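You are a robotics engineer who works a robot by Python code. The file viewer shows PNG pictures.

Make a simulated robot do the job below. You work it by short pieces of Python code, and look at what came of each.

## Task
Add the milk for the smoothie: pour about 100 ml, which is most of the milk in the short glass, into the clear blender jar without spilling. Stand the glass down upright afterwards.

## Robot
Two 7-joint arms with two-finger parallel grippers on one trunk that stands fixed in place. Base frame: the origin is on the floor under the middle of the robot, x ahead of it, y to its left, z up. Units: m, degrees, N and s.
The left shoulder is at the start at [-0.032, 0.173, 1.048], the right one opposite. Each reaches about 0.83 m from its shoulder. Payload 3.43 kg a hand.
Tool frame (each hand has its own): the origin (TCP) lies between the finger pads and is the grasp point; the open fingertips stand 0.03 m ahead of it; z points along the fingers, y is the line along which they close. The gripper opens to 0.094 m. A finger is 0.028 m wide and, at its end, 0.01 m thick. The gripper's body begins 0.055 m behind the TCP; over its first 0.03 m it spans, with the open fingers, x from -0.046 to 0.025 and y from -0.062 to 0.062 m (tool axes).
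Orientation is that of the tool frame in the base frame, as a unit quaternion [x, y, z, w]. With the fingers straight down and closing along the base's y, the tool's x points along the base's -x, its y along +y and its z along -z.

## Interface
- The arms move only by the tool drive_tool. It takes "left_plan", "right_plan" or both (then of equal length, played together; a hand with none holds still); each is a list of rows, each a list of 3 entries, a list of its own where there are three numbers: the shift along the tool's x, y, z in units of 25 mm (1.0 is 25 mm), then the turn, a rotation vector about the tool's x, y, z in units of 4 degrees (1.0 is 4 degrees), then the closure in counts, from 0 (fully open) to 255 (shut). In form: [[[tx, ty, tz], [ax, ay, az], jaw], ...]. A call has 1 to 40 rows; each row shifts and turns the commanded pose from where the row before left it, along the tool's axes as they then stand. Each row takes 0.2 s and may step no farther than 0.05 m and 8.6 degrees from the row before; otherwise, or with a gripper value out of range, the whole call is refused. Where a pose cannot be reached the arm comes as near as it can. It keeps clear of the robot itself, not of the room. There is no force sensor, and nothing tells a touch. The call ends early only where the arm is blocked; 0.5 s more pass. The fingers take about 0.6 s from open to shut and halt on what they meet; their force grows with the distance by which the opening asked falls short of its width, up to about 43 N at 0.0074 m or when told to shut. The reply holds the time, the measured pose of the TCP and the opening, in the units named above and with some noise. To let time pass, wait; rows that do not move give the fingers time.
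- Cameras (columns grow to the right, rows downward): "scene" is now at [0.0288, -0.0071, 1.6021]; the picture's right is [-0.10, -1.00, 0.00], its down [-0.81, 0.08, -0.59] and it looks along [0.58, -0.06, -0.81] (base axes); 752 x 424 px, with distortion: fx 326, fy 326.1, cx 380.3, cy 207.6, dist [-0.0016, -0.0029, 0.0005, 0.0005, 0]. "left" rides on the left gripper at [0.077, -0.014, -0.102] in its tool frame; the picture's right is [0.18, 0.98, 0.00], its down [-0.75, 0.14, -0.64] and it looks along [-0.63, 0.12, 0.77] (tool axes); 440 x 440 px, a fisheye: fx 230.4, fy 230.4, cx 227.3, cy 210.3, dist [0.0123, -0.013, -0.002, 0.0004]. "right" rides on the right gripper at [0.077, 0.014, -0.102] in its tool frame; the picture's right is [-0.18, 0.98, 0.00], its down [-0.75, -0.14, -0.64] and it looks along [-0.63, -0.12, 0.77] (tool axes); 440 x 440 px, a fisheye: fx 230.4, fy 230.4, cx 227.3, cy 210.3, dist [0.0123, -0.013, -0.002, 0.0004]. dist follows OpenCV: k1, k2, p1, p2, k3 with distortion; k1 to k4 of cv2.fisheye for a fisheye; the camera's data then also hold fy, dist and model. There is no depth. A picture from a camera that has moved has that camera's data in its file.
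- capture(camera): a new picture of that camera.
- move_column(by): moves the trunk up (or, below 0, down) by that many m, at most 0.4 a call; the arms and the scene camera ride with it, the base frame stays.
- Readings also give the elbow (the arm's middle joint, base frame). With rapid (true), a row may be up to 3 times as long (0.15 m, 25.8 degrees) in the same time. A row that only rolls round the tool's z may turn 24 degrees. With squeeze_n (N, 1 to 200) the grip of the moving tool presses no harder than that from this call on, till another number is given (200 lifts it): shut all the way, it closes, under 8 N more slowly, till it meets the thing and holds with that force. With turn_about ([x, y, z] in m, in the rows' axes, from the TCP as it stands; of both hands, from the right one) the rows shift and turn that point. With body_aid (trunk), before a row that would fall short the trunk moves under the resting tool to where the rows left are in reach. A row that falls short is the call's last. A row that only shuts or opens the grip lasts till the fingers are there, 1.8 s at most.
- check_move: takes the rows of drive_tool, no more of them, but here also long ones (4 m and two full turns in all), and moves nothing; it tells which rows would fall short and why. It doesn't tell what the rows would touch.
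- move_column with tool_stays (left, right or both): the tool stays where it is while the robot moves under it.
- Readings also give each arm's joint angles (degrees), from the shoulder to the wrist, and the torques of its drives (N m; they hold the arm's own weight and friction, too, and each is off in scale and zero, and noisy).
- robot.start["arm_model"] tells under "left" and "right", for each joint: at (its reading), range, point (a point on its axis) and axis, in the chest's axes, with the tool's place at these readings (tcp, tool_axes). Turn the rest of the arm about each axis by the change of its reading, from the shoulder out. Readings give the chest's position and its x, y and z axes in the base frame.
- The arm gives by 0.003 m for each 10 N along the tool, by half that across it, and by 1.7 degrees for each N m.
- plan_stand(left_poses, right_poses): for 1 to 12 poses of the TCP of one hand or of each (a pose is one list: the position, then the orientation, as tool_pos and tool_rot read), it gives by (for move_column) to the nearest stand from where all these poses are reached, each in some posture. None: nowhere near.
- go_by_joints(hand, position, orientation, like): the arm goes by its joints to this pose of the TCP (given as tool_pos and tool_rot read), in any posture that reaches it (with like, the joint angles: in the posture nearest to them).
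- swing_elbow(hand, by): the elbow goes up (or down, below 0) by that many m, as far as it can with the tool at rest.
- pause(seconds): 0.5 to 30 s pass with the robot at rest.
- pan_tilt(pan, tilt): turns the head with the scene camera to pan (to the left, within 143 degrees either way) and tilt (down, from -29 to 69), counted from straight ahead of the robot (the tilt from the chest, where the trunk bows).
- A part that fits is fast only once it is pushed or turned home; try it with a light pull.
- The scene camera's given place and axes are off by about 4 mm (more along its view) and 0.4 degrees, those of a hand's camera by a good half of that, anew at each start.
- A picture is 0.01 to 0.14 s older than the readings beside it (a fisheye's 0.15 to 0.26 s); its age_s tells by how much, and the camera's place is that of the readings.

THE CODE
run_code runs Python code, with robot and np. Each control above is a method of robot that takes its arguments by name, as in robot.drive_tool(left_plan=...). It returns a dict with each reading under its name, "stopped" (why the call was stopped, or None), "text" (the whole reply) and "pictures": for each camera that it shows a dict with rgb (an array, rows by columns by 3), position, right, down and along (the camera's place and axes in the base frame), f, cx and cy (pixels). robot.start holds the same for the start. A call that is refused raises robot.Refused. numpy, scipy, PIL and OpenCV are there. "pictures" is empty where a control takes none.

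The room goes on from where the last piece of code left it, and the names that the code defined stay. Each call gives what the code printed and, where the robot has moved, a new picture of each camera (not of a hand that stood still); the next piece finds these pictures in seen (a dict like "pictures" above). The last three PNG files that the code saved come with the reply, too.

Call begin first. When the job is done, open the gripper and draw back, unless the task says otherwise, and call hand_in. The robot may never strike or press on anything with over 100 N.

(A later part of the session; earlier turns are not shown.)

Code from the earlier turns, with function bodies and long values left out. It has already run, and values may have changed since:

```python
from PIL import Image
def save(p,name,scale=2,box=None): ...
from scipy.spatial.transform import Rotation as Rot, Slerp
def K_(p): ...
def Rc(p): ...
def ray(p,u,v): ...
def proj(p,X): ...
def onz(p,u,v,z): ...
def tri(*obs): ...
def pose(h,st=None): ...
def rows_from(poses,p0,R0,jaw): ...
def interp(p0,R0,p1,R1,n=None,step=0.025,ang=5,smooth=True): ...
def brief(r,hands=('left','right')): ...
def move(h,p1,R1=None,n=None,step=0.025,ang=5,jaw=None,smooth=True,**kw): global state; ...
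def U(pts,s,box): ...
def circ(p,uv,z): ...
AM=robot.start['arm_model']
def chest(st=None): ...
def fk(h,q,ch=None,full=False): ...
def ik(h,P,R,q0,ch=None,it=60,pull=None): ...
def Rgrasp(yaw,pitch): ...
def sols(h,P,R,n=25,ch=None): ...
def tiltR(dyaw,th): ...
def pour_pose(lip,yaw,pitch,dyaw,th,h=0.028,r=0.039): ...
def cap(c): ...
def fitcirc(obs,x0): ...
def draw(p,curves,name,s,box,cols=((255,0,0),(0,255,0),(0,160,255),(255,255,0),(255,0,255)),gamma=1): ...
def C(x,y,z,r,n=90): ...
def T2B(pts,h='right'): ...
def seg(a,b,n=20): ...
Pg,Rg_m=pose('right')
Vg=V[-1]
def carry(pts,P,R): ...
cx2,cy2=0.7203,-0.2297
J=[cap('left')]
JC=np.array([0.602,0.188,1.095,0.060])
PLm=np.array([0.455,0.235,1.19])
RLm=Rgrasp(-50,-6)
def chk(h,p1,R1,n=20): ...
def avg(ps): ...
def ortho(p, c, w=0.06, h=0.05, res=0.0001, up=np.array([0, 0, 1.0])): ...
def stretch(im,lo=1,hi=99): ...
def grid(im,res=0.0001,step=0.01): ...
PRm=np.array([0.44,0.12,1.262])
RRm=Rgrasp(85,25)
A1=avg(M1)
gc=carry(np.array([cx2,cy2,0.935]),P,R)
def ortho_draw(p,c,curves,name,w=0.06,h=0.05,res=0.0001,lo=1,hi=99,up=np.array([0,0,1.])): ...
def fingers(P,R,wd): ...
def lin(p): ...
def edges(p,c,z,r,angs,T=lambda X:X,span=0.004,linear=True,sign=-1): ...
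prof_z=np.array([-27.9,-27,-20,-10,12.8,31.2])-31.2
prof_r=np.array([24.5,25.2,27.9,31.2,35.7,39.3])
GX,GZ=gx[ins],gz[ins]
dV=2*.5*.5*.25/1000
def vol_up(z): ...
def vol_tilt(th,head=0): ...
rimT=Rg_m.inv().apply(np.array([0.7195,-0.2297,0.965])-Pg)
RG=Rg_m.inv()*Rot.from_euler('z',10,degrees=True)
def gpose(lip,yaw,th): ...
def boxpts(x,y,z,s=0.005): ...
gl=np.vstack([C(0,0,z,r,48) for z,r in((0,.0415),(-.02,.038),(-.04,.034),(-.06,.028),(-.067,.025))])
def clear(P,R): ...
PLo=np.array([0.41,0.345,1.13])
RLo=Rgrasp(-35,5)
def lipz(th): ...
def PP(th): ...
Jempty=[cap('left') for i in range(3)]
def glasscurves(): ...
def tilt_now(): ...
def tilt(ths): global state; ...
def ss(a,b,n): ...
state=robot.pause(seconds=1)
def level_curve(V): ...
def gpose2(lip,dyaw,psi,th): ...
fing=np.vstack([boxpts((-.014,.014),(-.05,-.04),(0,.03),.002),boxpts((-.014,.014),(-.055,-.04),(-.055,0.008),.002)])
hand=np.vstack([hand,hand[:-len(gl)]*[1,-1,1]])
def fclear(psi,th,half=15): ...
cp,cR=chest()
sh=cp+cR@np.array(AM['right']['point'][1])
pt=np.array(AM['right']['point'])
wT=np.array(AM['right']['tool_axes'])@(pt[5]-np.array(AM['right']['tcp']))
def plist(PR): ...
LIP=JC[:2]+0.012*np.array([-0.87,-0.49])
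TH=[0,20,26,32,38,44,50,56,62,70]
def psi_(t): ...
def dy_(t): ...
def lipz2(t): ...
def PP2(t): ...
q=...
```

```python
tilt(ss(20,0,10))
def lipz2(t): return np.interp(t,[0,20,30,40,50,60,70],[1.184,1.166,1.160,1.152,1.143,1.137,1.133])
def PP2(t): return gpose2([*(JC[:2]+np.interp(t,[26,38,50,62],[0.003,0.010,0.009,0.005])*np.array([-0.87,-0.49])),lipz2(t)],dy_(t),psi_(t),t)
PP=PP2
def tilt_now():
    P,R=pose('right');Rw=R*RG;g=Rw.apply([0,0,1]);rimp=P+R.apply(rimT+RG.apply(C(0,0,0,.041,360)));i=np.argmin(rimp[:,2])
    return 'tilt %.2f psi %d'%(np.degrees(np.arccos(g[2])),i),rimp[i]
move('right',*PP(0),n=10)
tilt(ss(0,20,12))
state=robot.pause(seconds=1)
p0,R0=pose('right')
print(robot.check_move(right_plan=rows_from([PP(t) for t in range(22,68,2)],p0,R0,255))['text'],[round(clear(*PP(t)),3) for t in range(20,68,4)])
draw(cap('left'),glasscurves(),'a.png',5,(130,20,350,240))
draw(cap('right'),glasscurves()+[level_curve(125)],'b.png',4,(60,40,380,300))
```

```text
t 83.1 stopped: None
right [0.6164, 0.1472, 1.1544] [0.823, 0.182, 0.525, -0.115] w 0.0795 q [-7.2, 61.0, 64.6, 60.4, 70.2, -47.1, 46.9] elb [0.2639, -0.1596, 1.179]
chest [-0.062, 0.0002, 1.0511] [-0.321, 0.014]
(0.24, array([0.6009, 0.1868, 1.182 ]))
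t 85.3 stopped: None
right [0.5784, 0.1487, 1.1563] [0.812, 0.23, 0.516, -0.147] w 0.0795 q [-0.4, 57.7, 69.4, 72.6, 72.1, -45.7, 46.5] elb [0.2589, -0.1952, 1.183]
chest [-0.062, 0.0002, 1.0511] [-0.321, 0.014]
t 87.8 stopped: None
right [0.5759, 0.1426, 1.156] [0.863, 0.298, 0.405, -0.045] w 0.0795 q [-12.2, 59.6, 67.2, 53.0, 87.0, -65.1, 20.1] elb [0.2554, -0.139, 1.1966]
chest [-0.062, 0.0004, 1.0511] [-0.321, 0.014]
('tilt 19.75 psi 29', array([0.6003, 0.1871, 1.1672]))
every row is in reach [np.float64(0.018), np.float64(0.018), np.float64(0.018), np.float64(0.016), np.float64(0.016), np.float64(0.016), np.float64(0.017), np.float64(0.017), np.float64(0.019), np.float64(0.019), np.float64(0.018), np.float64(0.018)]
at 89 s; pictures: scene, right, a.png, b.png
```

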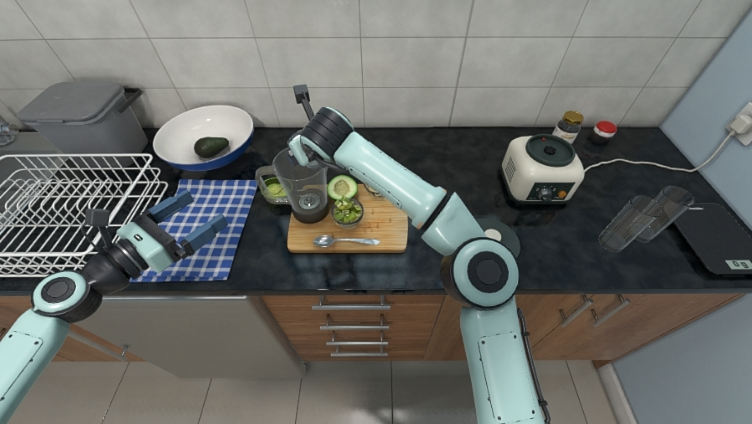

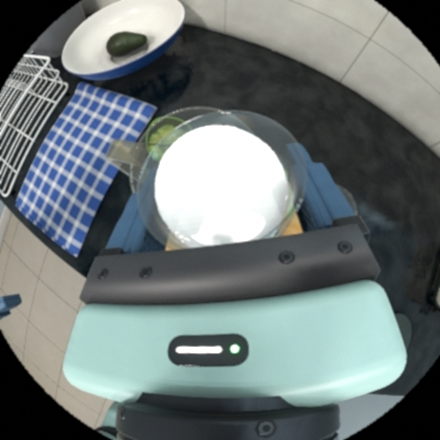

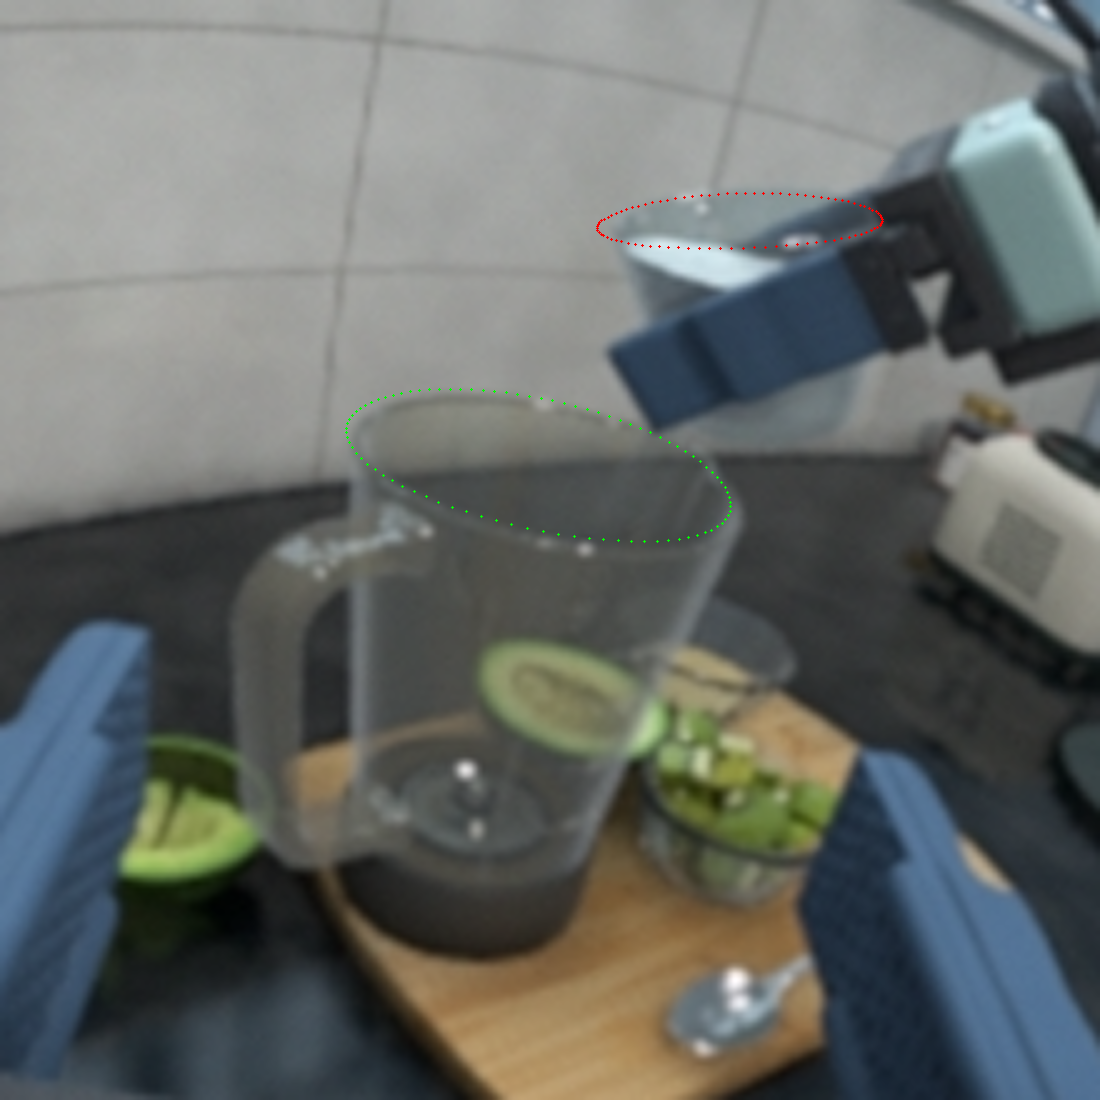

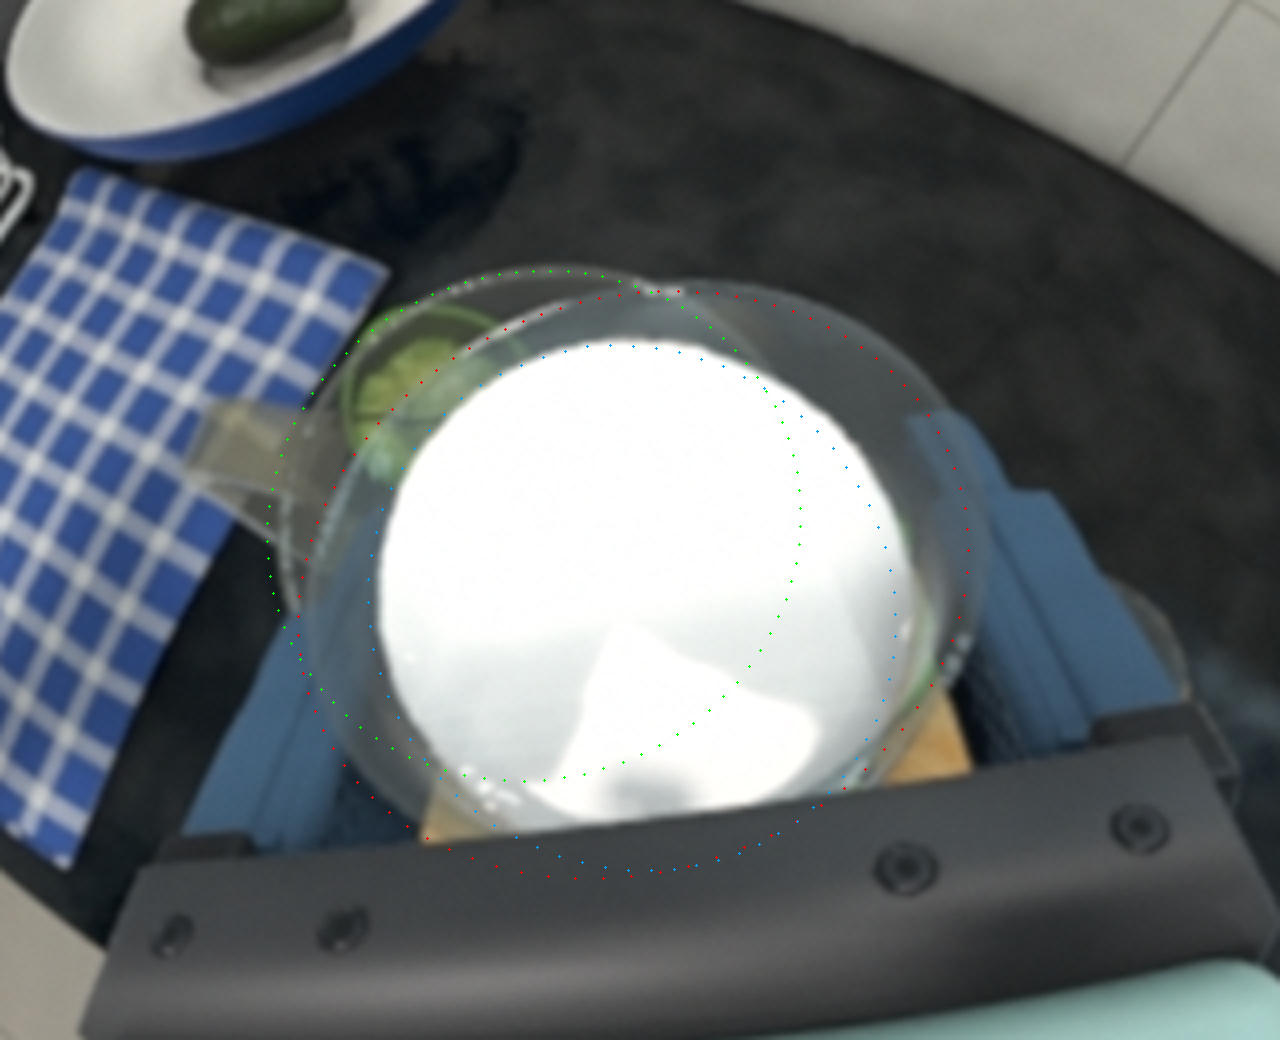

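```python
steps=np.r_[0.6,1.2,np.full(22,1.7),1.2,0.8,0.4];ths=20+np.cumsum(steps)*40.0/steps.sum()
tilt(list(ths))
S1=[cap('left'),cap('right'),cap('scene')];S1pose=pose('right')
if not state['stopped']:
    state=robot.pause(seconds=0.7);print(state['time'],tilt_now())
S2=[cap('left'),cap('right')]
lc=level_curve(25);gcv=glasscurves()
tilt([58.5,55.5,51.5,47,42.5,38,34,30.5,28,26.5,26])
def pair(a,b,name):
    h=max(a.shape[0],b.shape[0]);pad=lambda x:np.pad(x,((0,h-x.shape[0]),(0,0),(0,0)))
    Image.fromarray(np.hstack([pad(a),pad(b)])).save(name)
pair(draw(S1[0],[],None,4,(150,20,350,240)),draw(S2[0],[],None,4,(150,20,350,240)),'a.png')
pair(draw(S1[1],[],None,3.5,(90,50,340,280)),draw(S2[1],gcv+[lc],None,3.5,(90,50,340,280)),'b.png')
save(S1[2],'c.png',5,(230,70,430,260))
```

```text
t 94.5 stopped: None
right [0.6116, 0.1399, 1.1589] [0.692, 0.565, 0.385, 0.231] w 0.0796 q [-22.3, 63.3, 56.6, 39.8, 78.2, -65.5, -23.6] elb [0.2443, -0.0842, 1.1894]
chest [-0.062, 0.0002, 1.0511] [-0.321, 0.014]
('tilt 60.01 psi 61', array([0.5983, 0.1837, 1.1351]))
95.3 ('tilt 60.20 psi 61', array([0.5984, 0.1835, 1.135 ]))
t 98.0 stopped: None
right [0.5749, 0.14, 1.1581] [0.871, 0.323, 0.369, -0.012] w 0.0796 q [-17.6, 60.9, 65.4, 43.8, 89.3, -71.1, 11.7] elb [0.247, -0.1133, 1.1995]
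chest [-0.0621, 0.0002, 1.0511] [-0.321, 0.014]
('tilt 26.04 psi 30', array([0.5983, 0.1861, 1.1637]))
at 98 s; pictures: scene, right, a.png, b.png, c.png
```

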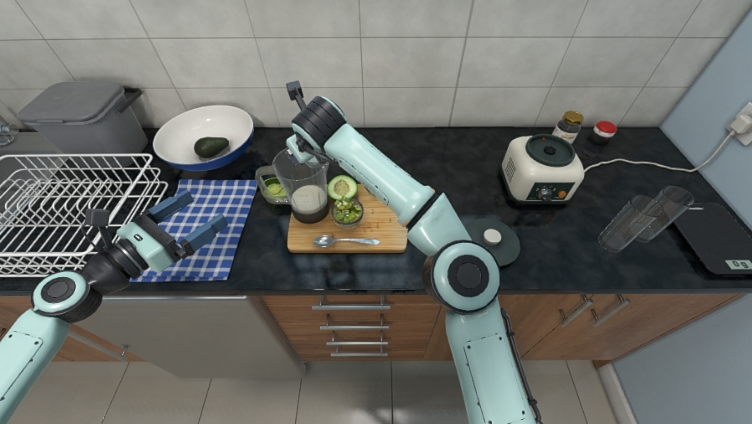

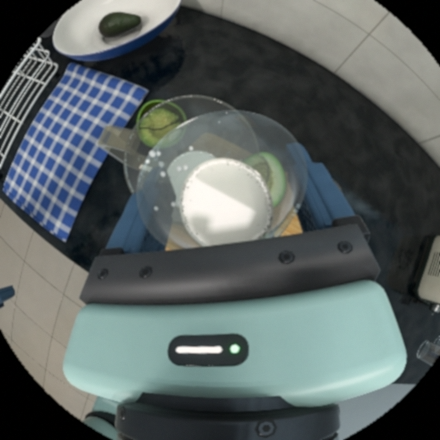

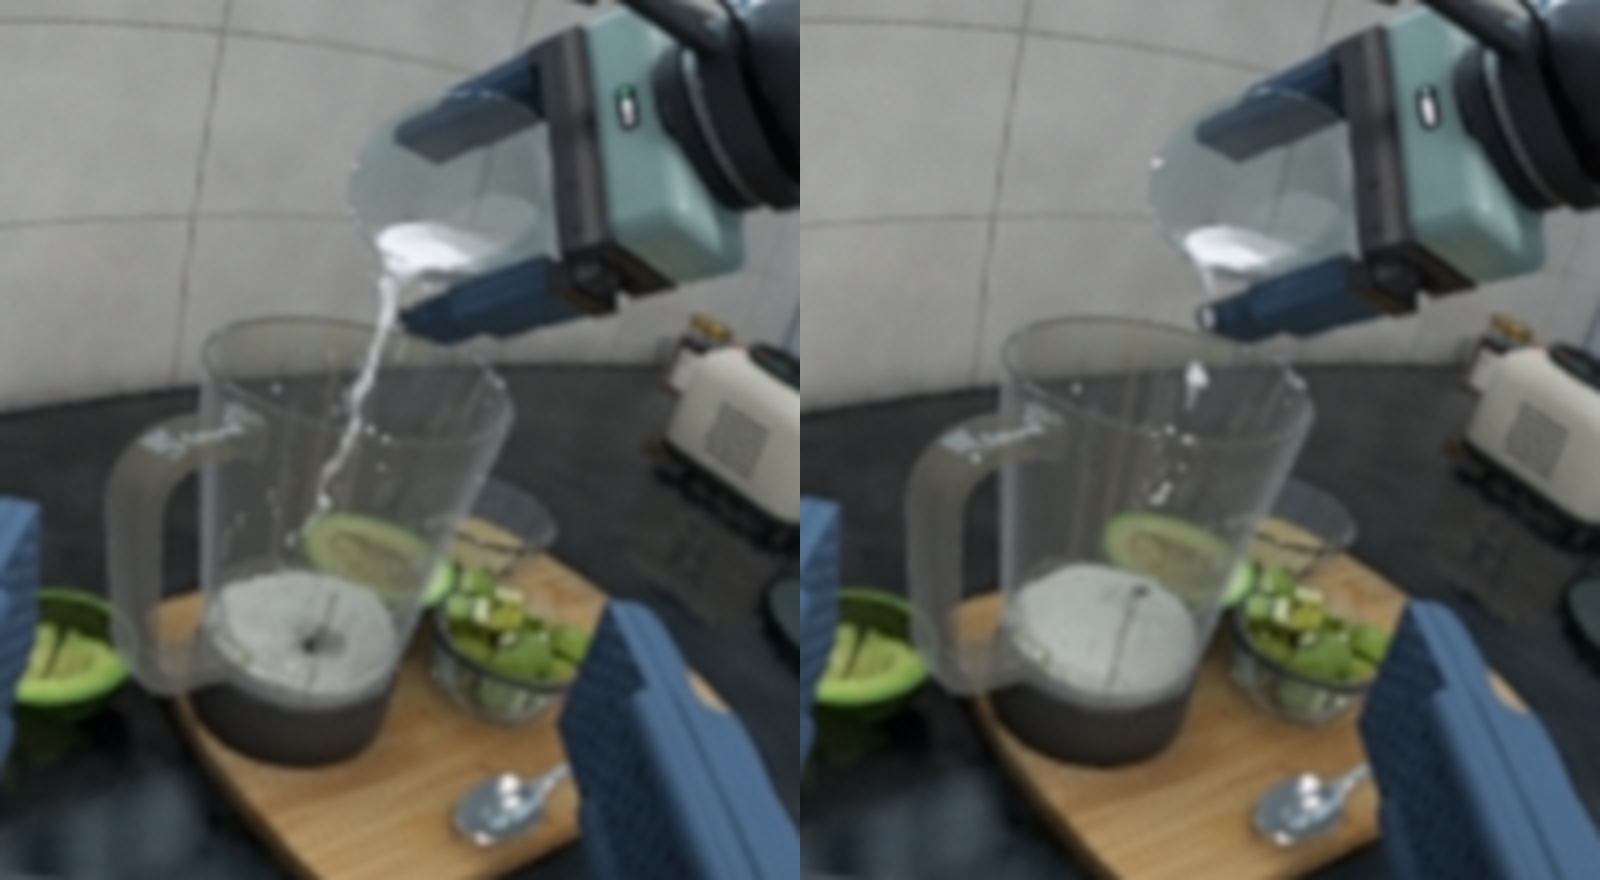

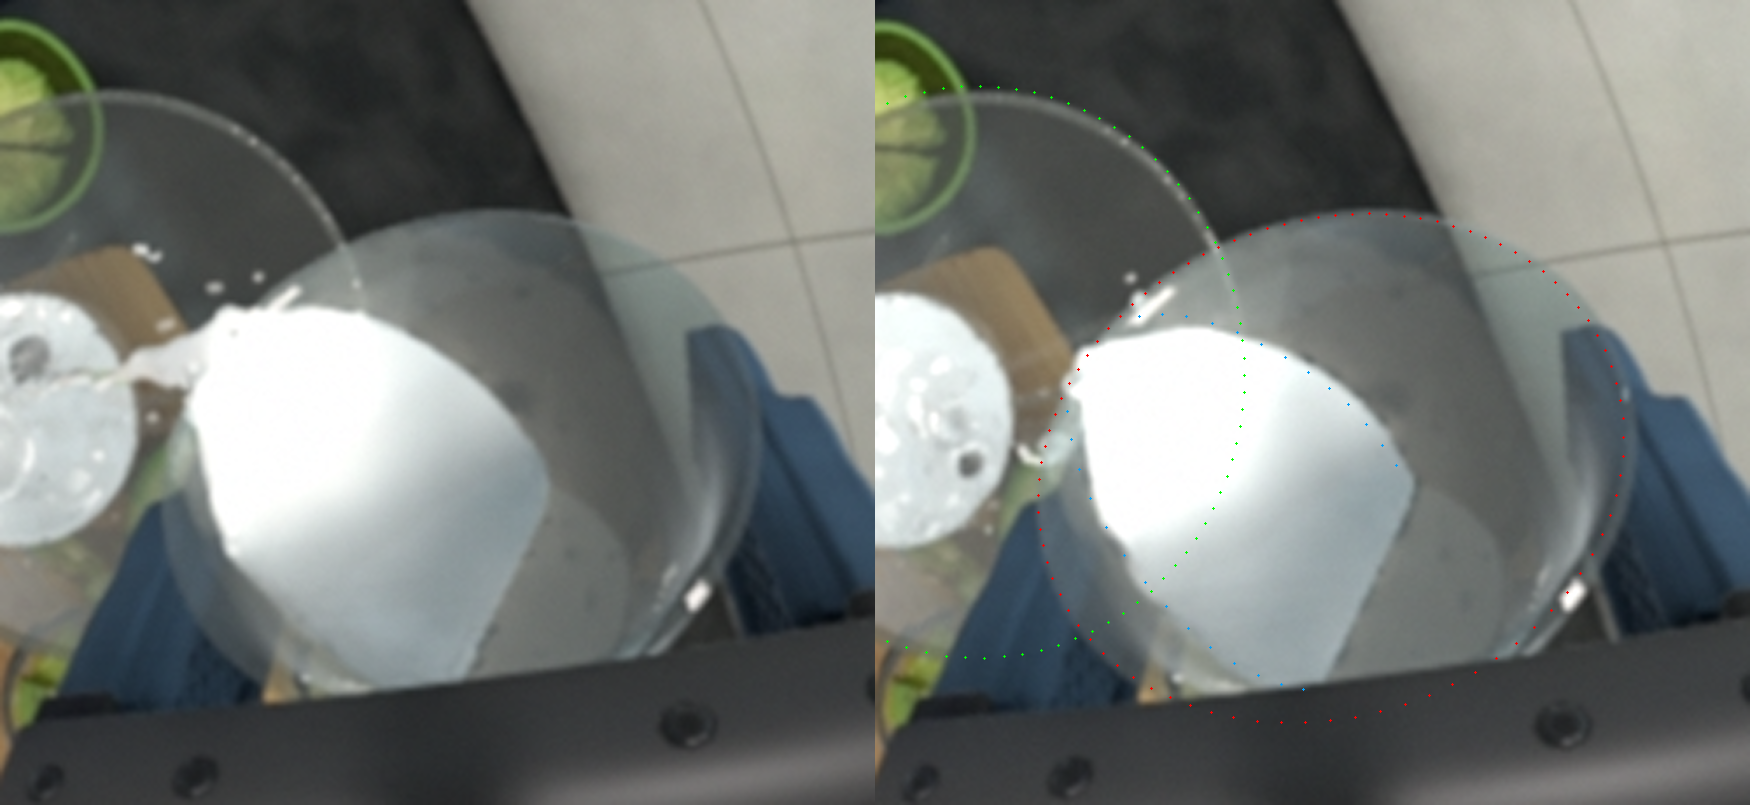

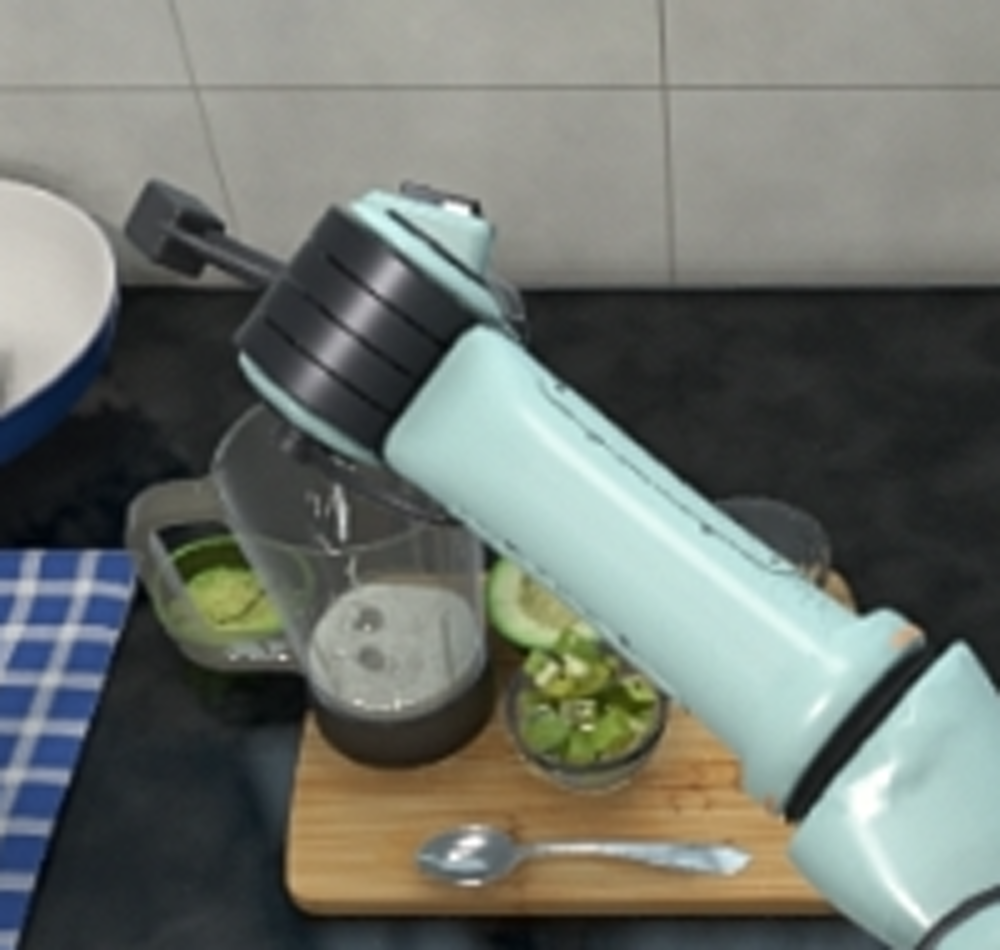

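```python
state=robot.pause(seconds=1.5)
tilt(ss(26,0,10))
state=robot.pause(seconds=2)
R2=cap('right');R2pose=pose('right')
save(R2,'b.png',4,(100,70,340,280))
P,R=pose('right')
move('right',P+[-0.02,-0.02,0.09],R,n=10)
move('right',PRm,RRm,n=22)
move('left',PLm,RLm,n=14)
state=robot.pause(seconds=2)
M2=[cap('left') for i in range(6)];M2pose=pose('right')
A2=avg(M2);P,R=M2pose
gc2=carry(np.array([cx2,cy2,0.935]),P,R)
im,rt,v=ortho(A2,gc2)
Image.fromarray(grid(stretch(im))).save('a.png');print(gc2,rt,v,A2['position'])
```

```text
t 101.9 stopped: None
right [0.5779, 0.148, 1.156] [0.813, 0.23, 0.515, -0.147] w 0.0796 q [-0.4, 57.4, 68.7, 72.9, 72.4, -45.2, 46.9] elb [0.2606, -0.1992, 1.1875]
chest [-0.062, 0.0002, 1.0511] [-0.321, 0.014]
('tilt 0.15 psi 306', array([0.6174, 0.1349, 1.1836]))
t 106.2 stopped: None
right [0.5588, 0.129, 1.2463] [0.812, 0.231, 0.515, -0.147] w 0.0796 q [-2.8, 50.6, 73.4, 66.8, 83.9, -51.9, 36.3] elb [0.2378, -0.1959, 1.2259]
chest [-0.062, 0.0003, 1.0511] [-0.321, 0.014]
t 110.9 stopped: None
right [0.4401, 0.1193, 1.2604] [0.622, 0.569, 0.397, -0.364] w 0.0796 q [9.7, 62.5, 104.5, 67.1, 123.4, -68.2, -24.5] elb [0.2645, -0.2394, 1.1628]
chest [-0.0621, 0.0003, 1.0511] [-0.321, 0.014]
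t 113.9 stopped: None
left [0.4556, 0.2349, 1.1904] [0.609, -0.282, 0.673, 0.312] w 0.0941 q [-98.8, -62.5, -72.1, 104.8, -3.8, 25.0, 108.8] elb [0.0497, 0.4851, 1.0959]
chest [-0.0615, 0.0008, 1.0498] [-0.321, 0.014]
[0.4393 0.1227 1.2581] [-0.9778 -0.2096  0.    ] [ 0.2096 -0.9778  0.    ] [0.3952 0.3284 1.2573]
at 116 s; pictures: scene, right, left, b.png, a.png
```

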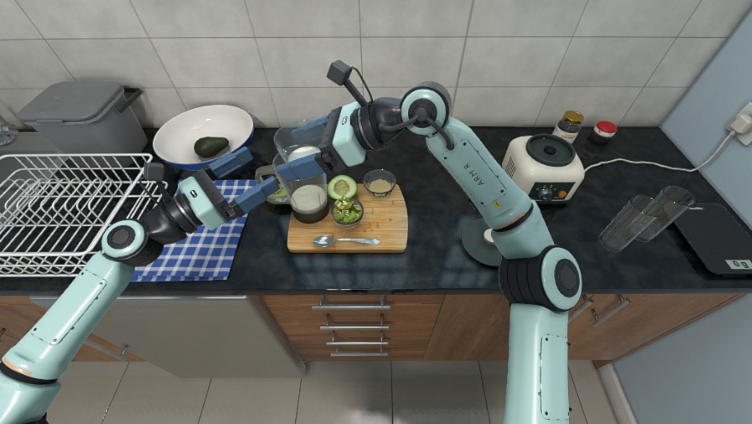

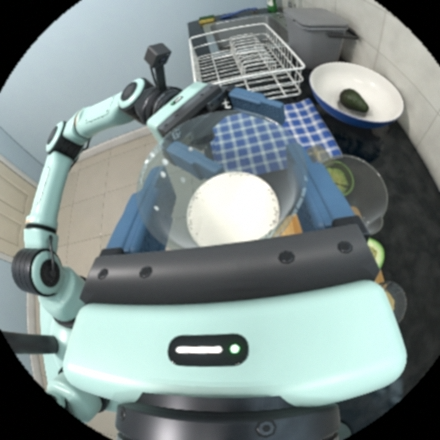

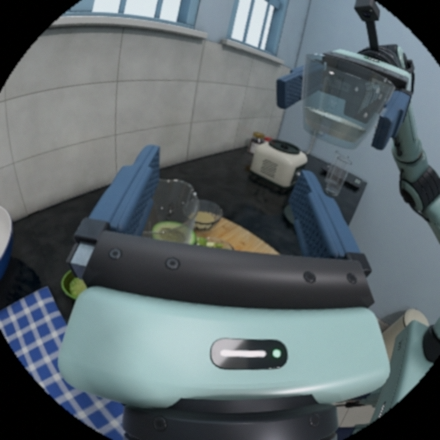

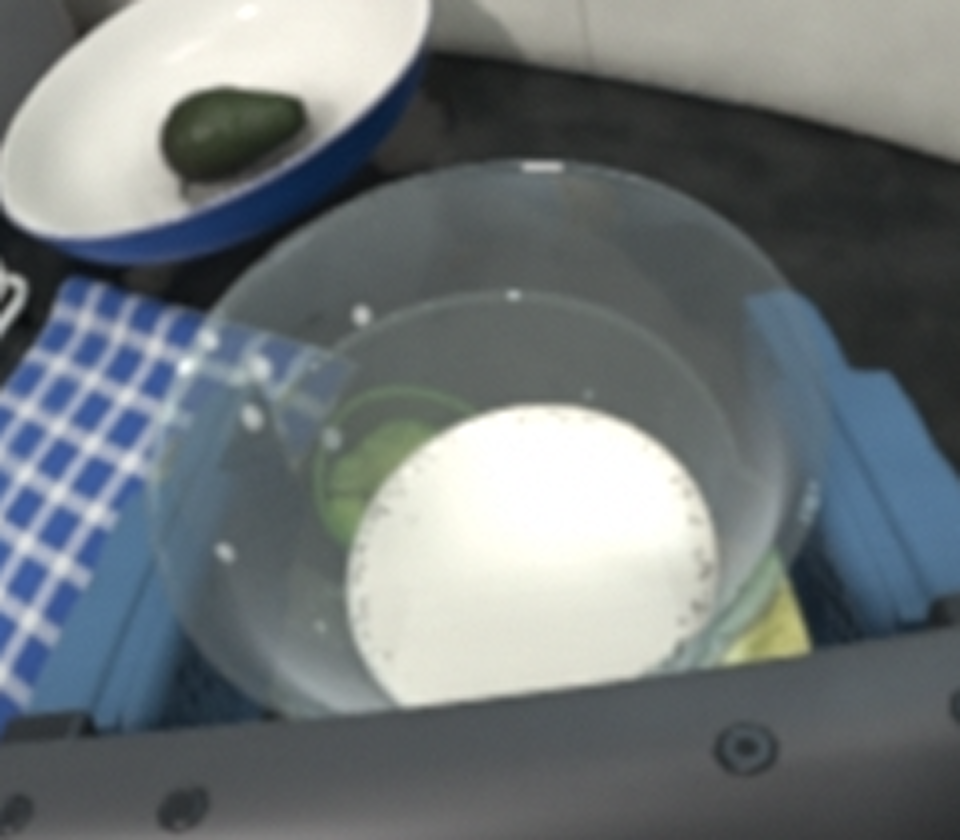

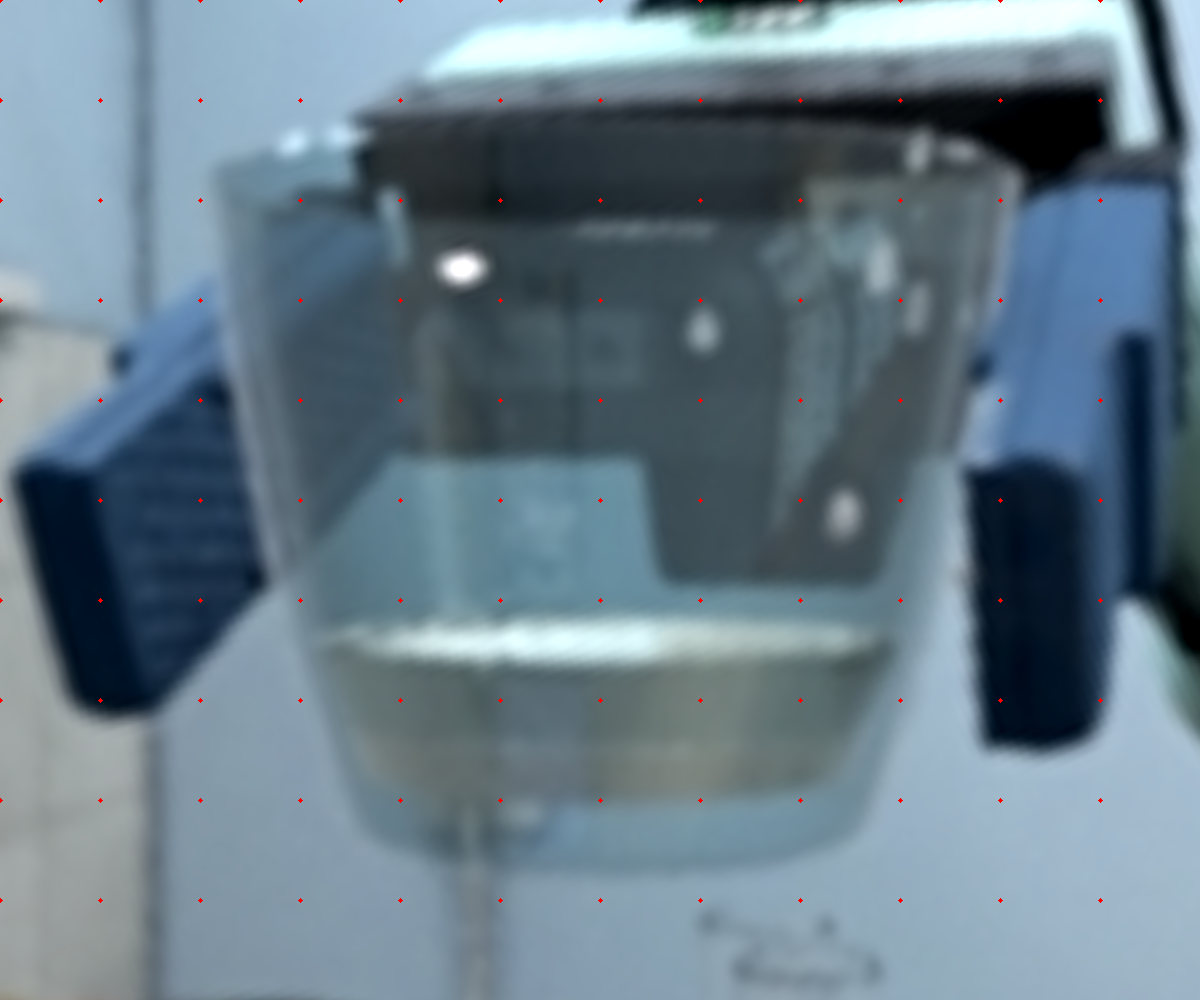

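```python
P,R=R2pose
def toG(p,P,R):
    Rw=R*RG;o=P+R.apply(rimT);q=dict(p)
    q['position']=Rw.inv().apply(p['position']-o)
    for k in('right','down','along'): q[k]=Rw.inv().apply(p[k])
    return q
g2=toG(R2,P,R);g1=toG(Vg,Pg,Rg_m)
for linear in (True,False):
    uv1=edges(g1,(0,0),-0.018,0.036,np.arange(-110,111,10),linear=linear)
    uv2=edges(g2,(0,0),-0.047,0.029,np.arange(-100,101,10),linear=linear)
    print('before',[(z,circ(g1,uv1,z)) for z in(-0.017,-0.0184,-0.02)])
    print('after',[(z,circ(g2,uv2,z)) for z in(-0.045,-0.047,-0.049)])
print(vol_up(-18.4)-vol_up(-46.9),vol_up(-46.9))
a,rt,v=ortho(A1,gc,0.05,0.045);b,rt,v=ortho(A2,gc2+rt*-0.001+[0,0,0.0014],0.05,0.045)
a=stretch(a);b=stretch(b)
Image.fromarray(grid(np.hstack([a[:,:900],b[:,100:]]))).save('a.png')
```

```text
before [(-0.017, (array([-0.0009,  0.0002,  0.0357]), np.float64(0.0015439660079453604))), (-0.0184, (array([-0.    ,  0.0004,  0.0361]), np.float64(0.0015648304132360735))), (-0.02, (array([0.0009, 0.0006, 0.0367]), np.float64(0.0015886754280134557)))]
after [(-0.045, (array([ 0.0011, -0.    ,  0.0296]), np.float64(0.0019033622757251914))), (-0.047, (array([0.0021, 0.0002, 0.03  ]), np.float64(0.001932143568741343))), (-0.049, (array([0.003 , 0.0004, 0.0305]), np.float64(0.0019609248944199124)))]
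before [(-0.017, (array([-0.0007,  0.0002,  0.0359]), np.float64(0.0016870731376707956))), (-0.0184, (array([0.0002, 0.0004, 0.0364]), np.float64(0.00170987140525896))), (-0.02, (array([0.0011, 0.0007, 0.0369]), np.float64(0.0017359265884475256)))]
after [(-0.045, (array([0.0011, 0.    , 0.0298]), np.float64(0.002039379727733673))), (-0.047, (array([0.002 , 0.0003, 0.0302]), np.float64(0.002070217815951774))), (-0.049, (array([0.003 , 0.0005, 0.0307]), np.float64(0.002101055903809733)))]
96.73325000000001 28.45625
at 116 s; pictures: a.png
```

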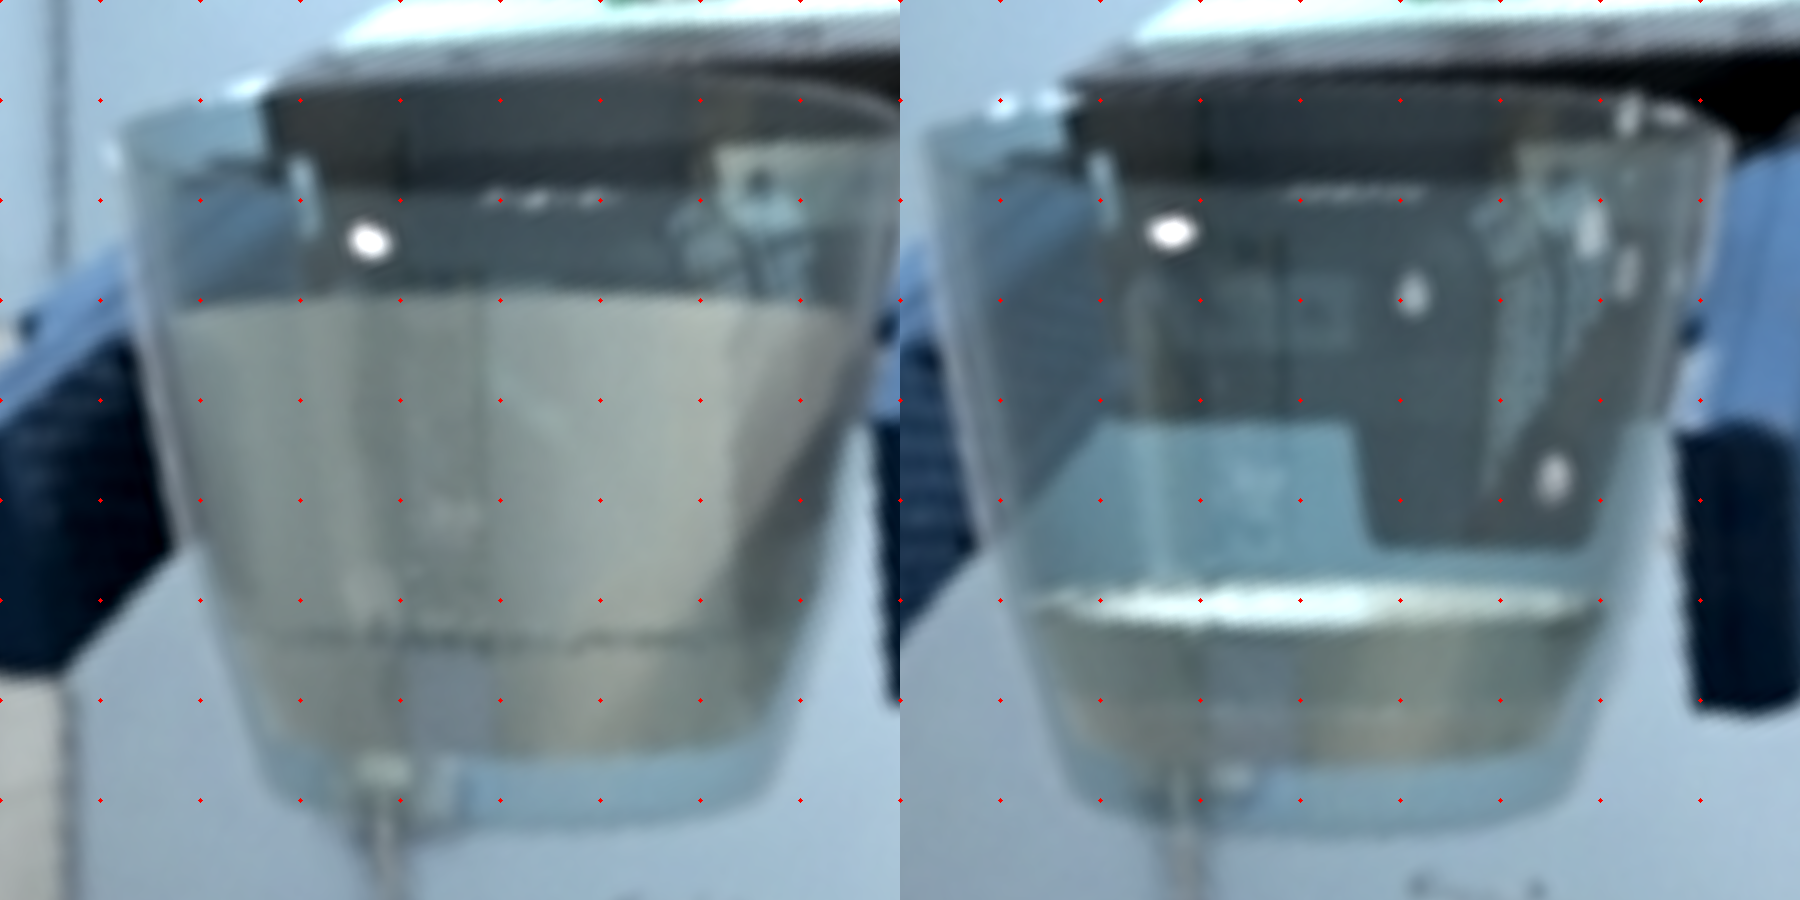

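```python
move('left',PLo,RLo,n=12)
state=robot.pause(seconds=1)
Jf=[cap('left') for i in range(5)]
AJ=avg(Jf);AE=avg(Jempty)
c=np.array([0.602,0.188,0.96])
a,_,_=ortho(AE,c,0.07,0.07,0.00016);b,_,_=ortho(AJ,c,0.07,0.07,0.00016)
Image.fromarray(grid(stretch(np.hstack([a,b])),0.00016,0.02)).save('a.png')
move('left',[0.47,0.30,1.17],Rgrasp(-35,15),n=8)
state=robot.pause(seconds=1)
Jf2=[cap('left') for i in range(4)];AJ2=avg(Jf2)
pair(draw(J[1],[],None,5,(150,90,320,270)),draw(Jf2[0],[],None,5,(150,90,320,270)),'b.png')
print(AJ['position'],AE['position'],AJ2['position'],J[1]['position'])
```

```text
t 118.7 stopped: None
left [0.4101, 0.3456, 1.1317] [0.703, -0.22, 0.644, 0.206] w 0.0941 q [-76.9, -58.6, -71.8, 110.2, -3.7, 25.1, 108.5] elb [-0.053, 0.4888, 1.1251]
chest [-0.0617, 0.0008, 1.0497] [-0.321, 0.014]
t 121.8 stopped: None
left [0.4719, 0.2996, 1.1698] [0.756, -0.241, 0.581, 0.182] w 0.0941 q [-88.4, -39.8, -79.1, 100.4, -2.4, 25.7, 119.1] elb [0.0123, 0.4502, 1.2153]
chest [-0.062, 0.0002, 1.0516] [-0.321, 0.014]
[0.3408 0.4131 1.2157] [0.3406 0.4113 1.2165] [0.4163 0.3568 1.2701] [0.4124 0.3591 1.2719]
at 123 s; pictures: scene, left, a.png, b.png
```

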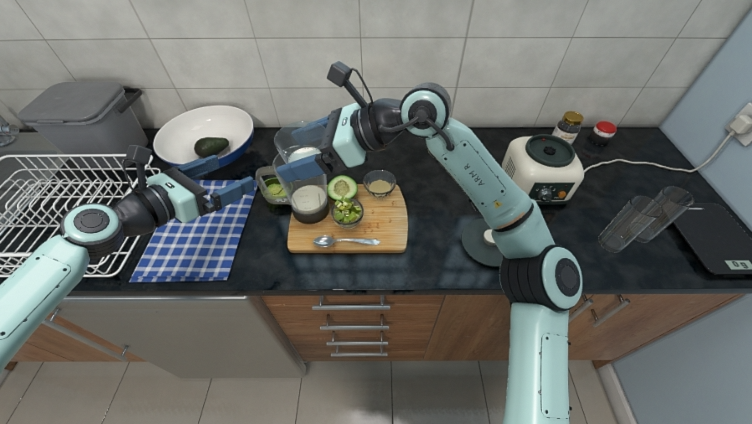

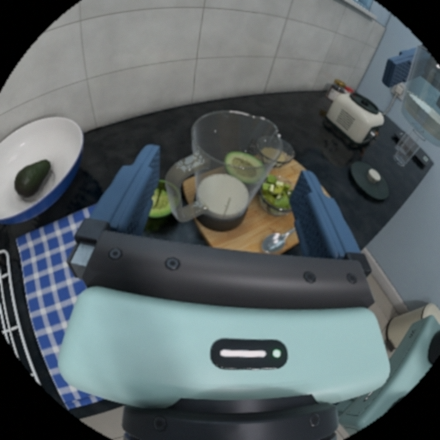

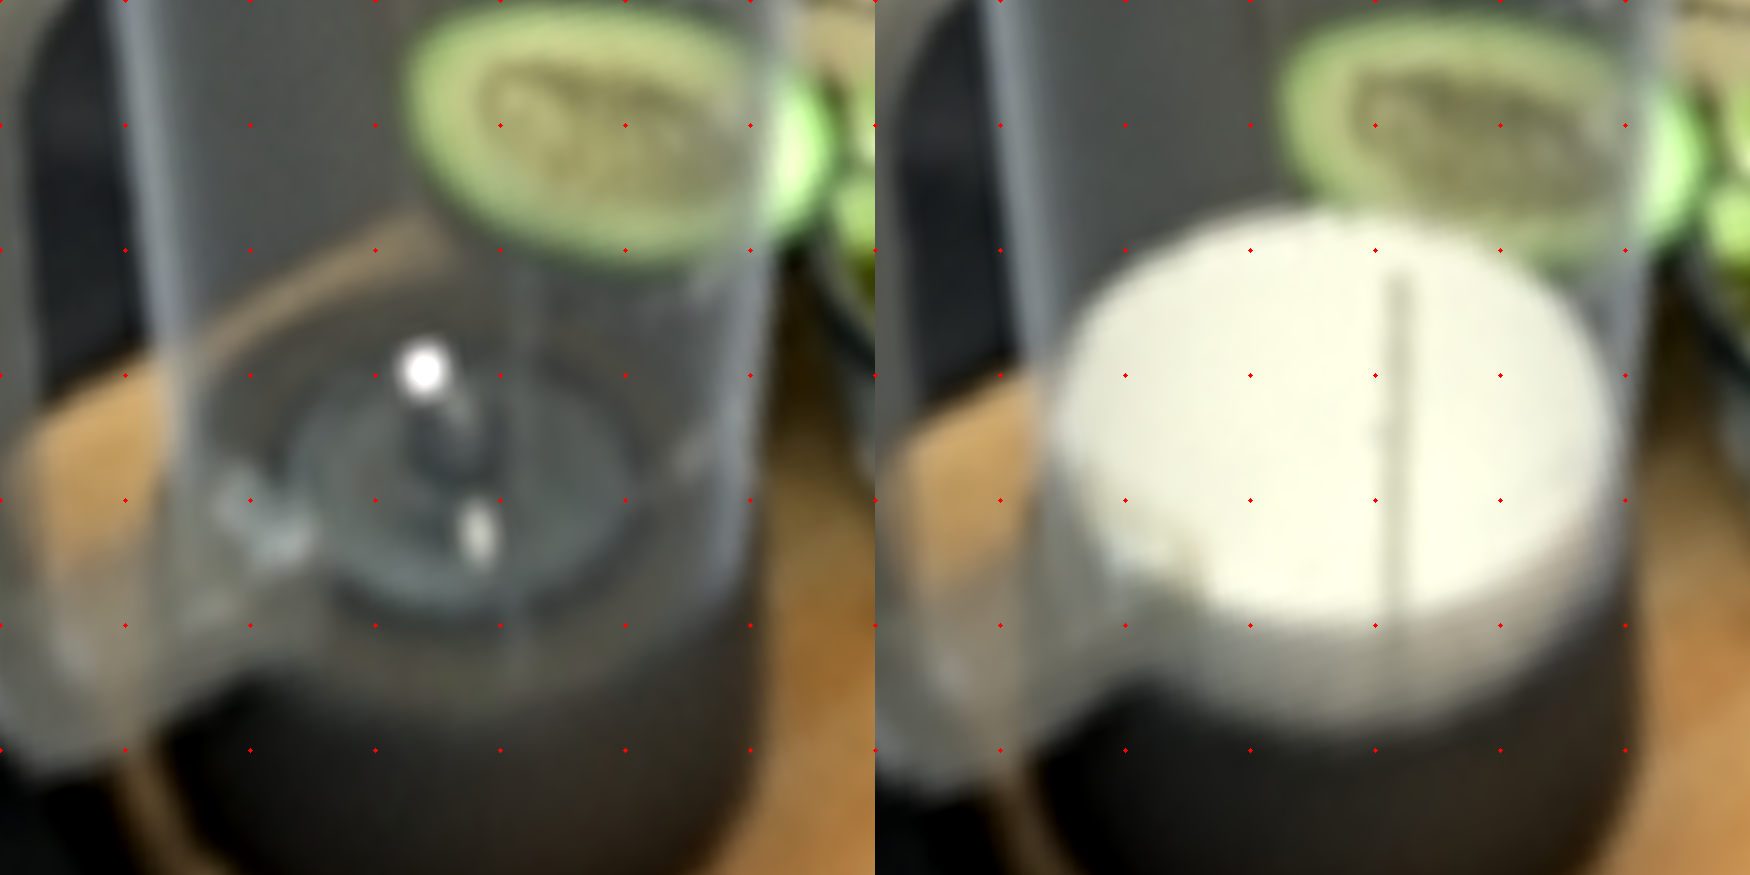

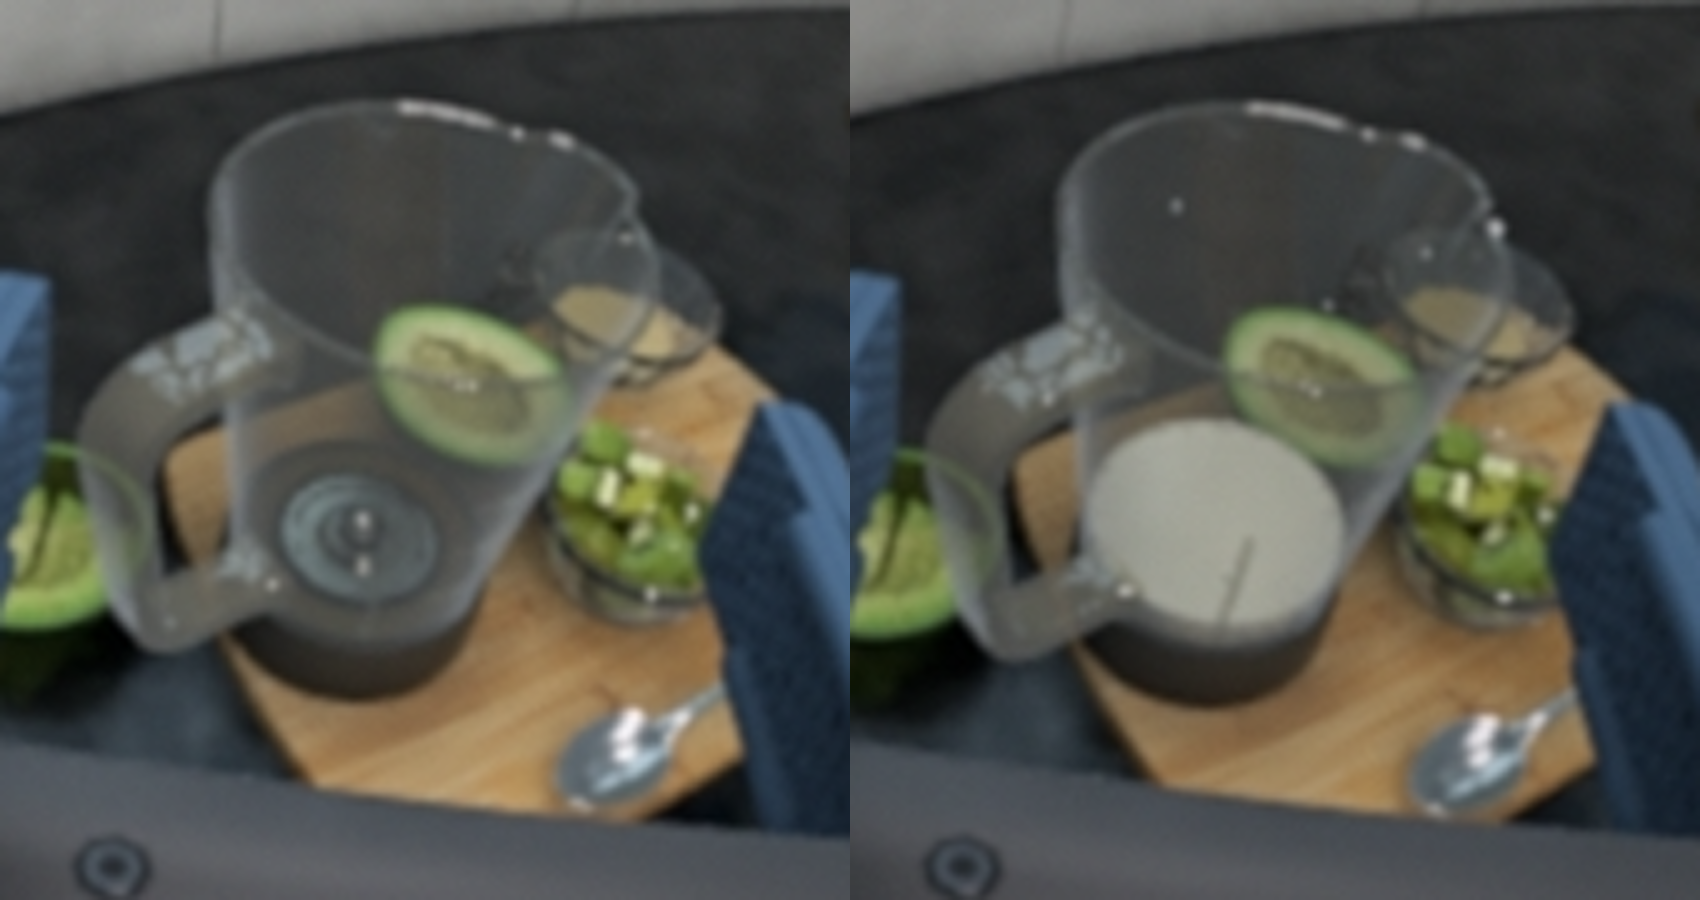

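```python
move('left',PLo,RLo,n=8)
def PP3(t):
    d=np.radians(dy_(t));off=np.interp(t,[26,38,50,62],[0.003,0.012,0.011,0.004])*np.array([-0.87,-0.49])+np.interp(t,[38,56],[0,0.018])*np.array([np.cos(d),np.sin(d)])
    return gpose2([*(JC[:2]+off),lipz2(t)],dy_(t),psi_(t),t)
PP=PP3
print([(t,round(clear(*PP(t)),3),round(np.linalg.norm(PP(t)[0]+PP(t)[1].apply(wT)-sh),3)) for t in range(32,68,4)])
P0_,R0_=PP(0)
move('right',P0_+[-0.01,-0.01,0.08],R0_,n=22)
move('right',P0_,R0_,n=10)
p0,R0=pose('right')
print(robot.check_move(right_plan=rows_from([PP(t) for t in range(2,68,2)],p0,R0,255))['text'])
tilt(ss(0,53,26))
state=robot.pause(seconds=1.5)
draw(cap('left'),glasscurves(),'a.png',5,(130,20,350,240))
draw(cap('right'),glasscurves()+[level_curve(28.5)],'b.png',4,(20,40,340,300))
```

```text
t 124.8 stopped: None
left [0.4076, 0.3444, 1.1294] [0.705, -0.22, 0.644, 0.202] w 0.0941 q [-76.3, -58.8, -71.5, 111.3, -4.5, 24.4, 109.1] elb [-0.0589, 0.489, 1.1218]
chest [-0.0645, -0.001, 1.0499] [-0.321, 0.014]
[(32, np.float64(0.016), np.float64(0.612)), (36, np.float64(0.015), np.float64(0.614)), (40, np.float64(0.016), np.float64(0.616)), (44, np.float64(0.016), np.float64(0.617)), (48, np.float64(0.018), np.float64(0.616)), (52, np.float64(0.02), np.float64(0.615)), (56, np.float64(0.023), np.float64(0.614)), (60, np.float64(0.025), np.float64(0.612)), (64, np.float64(0.028), np.float64(0.608))]
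t 129.5 stopped: None
right [0.5689, 0.1383, 1.235] [0.811, 0.236, 0.515, -0.15] w 0.0796 q [-4.6, 52.7, 71.9, 63.7, 84.0, -50.4, 34.3] elb [0.2442, -0.1847, 1.2142]
chest [-0.0626, -0.0, 1.0507] [-0.321, 0.014]
t 131.8 stopped: None
right [0.5802, 0.147, 1.1568] [0.811, 0.233, 0.516, -0.148] w 0.0796 q [-0.9, 56.0, 66.6, 72.4, 74.4, -43.6, 46.5] elb [0.2566, -0.1941, 1.1931]
chest [-0.0628, -0.0, 1.0507] [-0.321, 0.014]
every row is in reach
t 137.3 stopped: None
right [0.5976, 0.1504, 1.1605] [0.745, 0.522, 0.37, 0.186] w 0.0796 q [-27.2, 64.9, 55.6, 32.0, 82.6, -69.6, -20.1] elb [0.2345, -0.0619, 1.189]
chest [-0.0628, -0.0001, 1.0507] [-0.321, 0.014]
('tilt 52.93 psi 56', array([0.59  , 0.1982, 1.1424]))
at 139 s; pictures: scene, right, left, a.png, b.png
```

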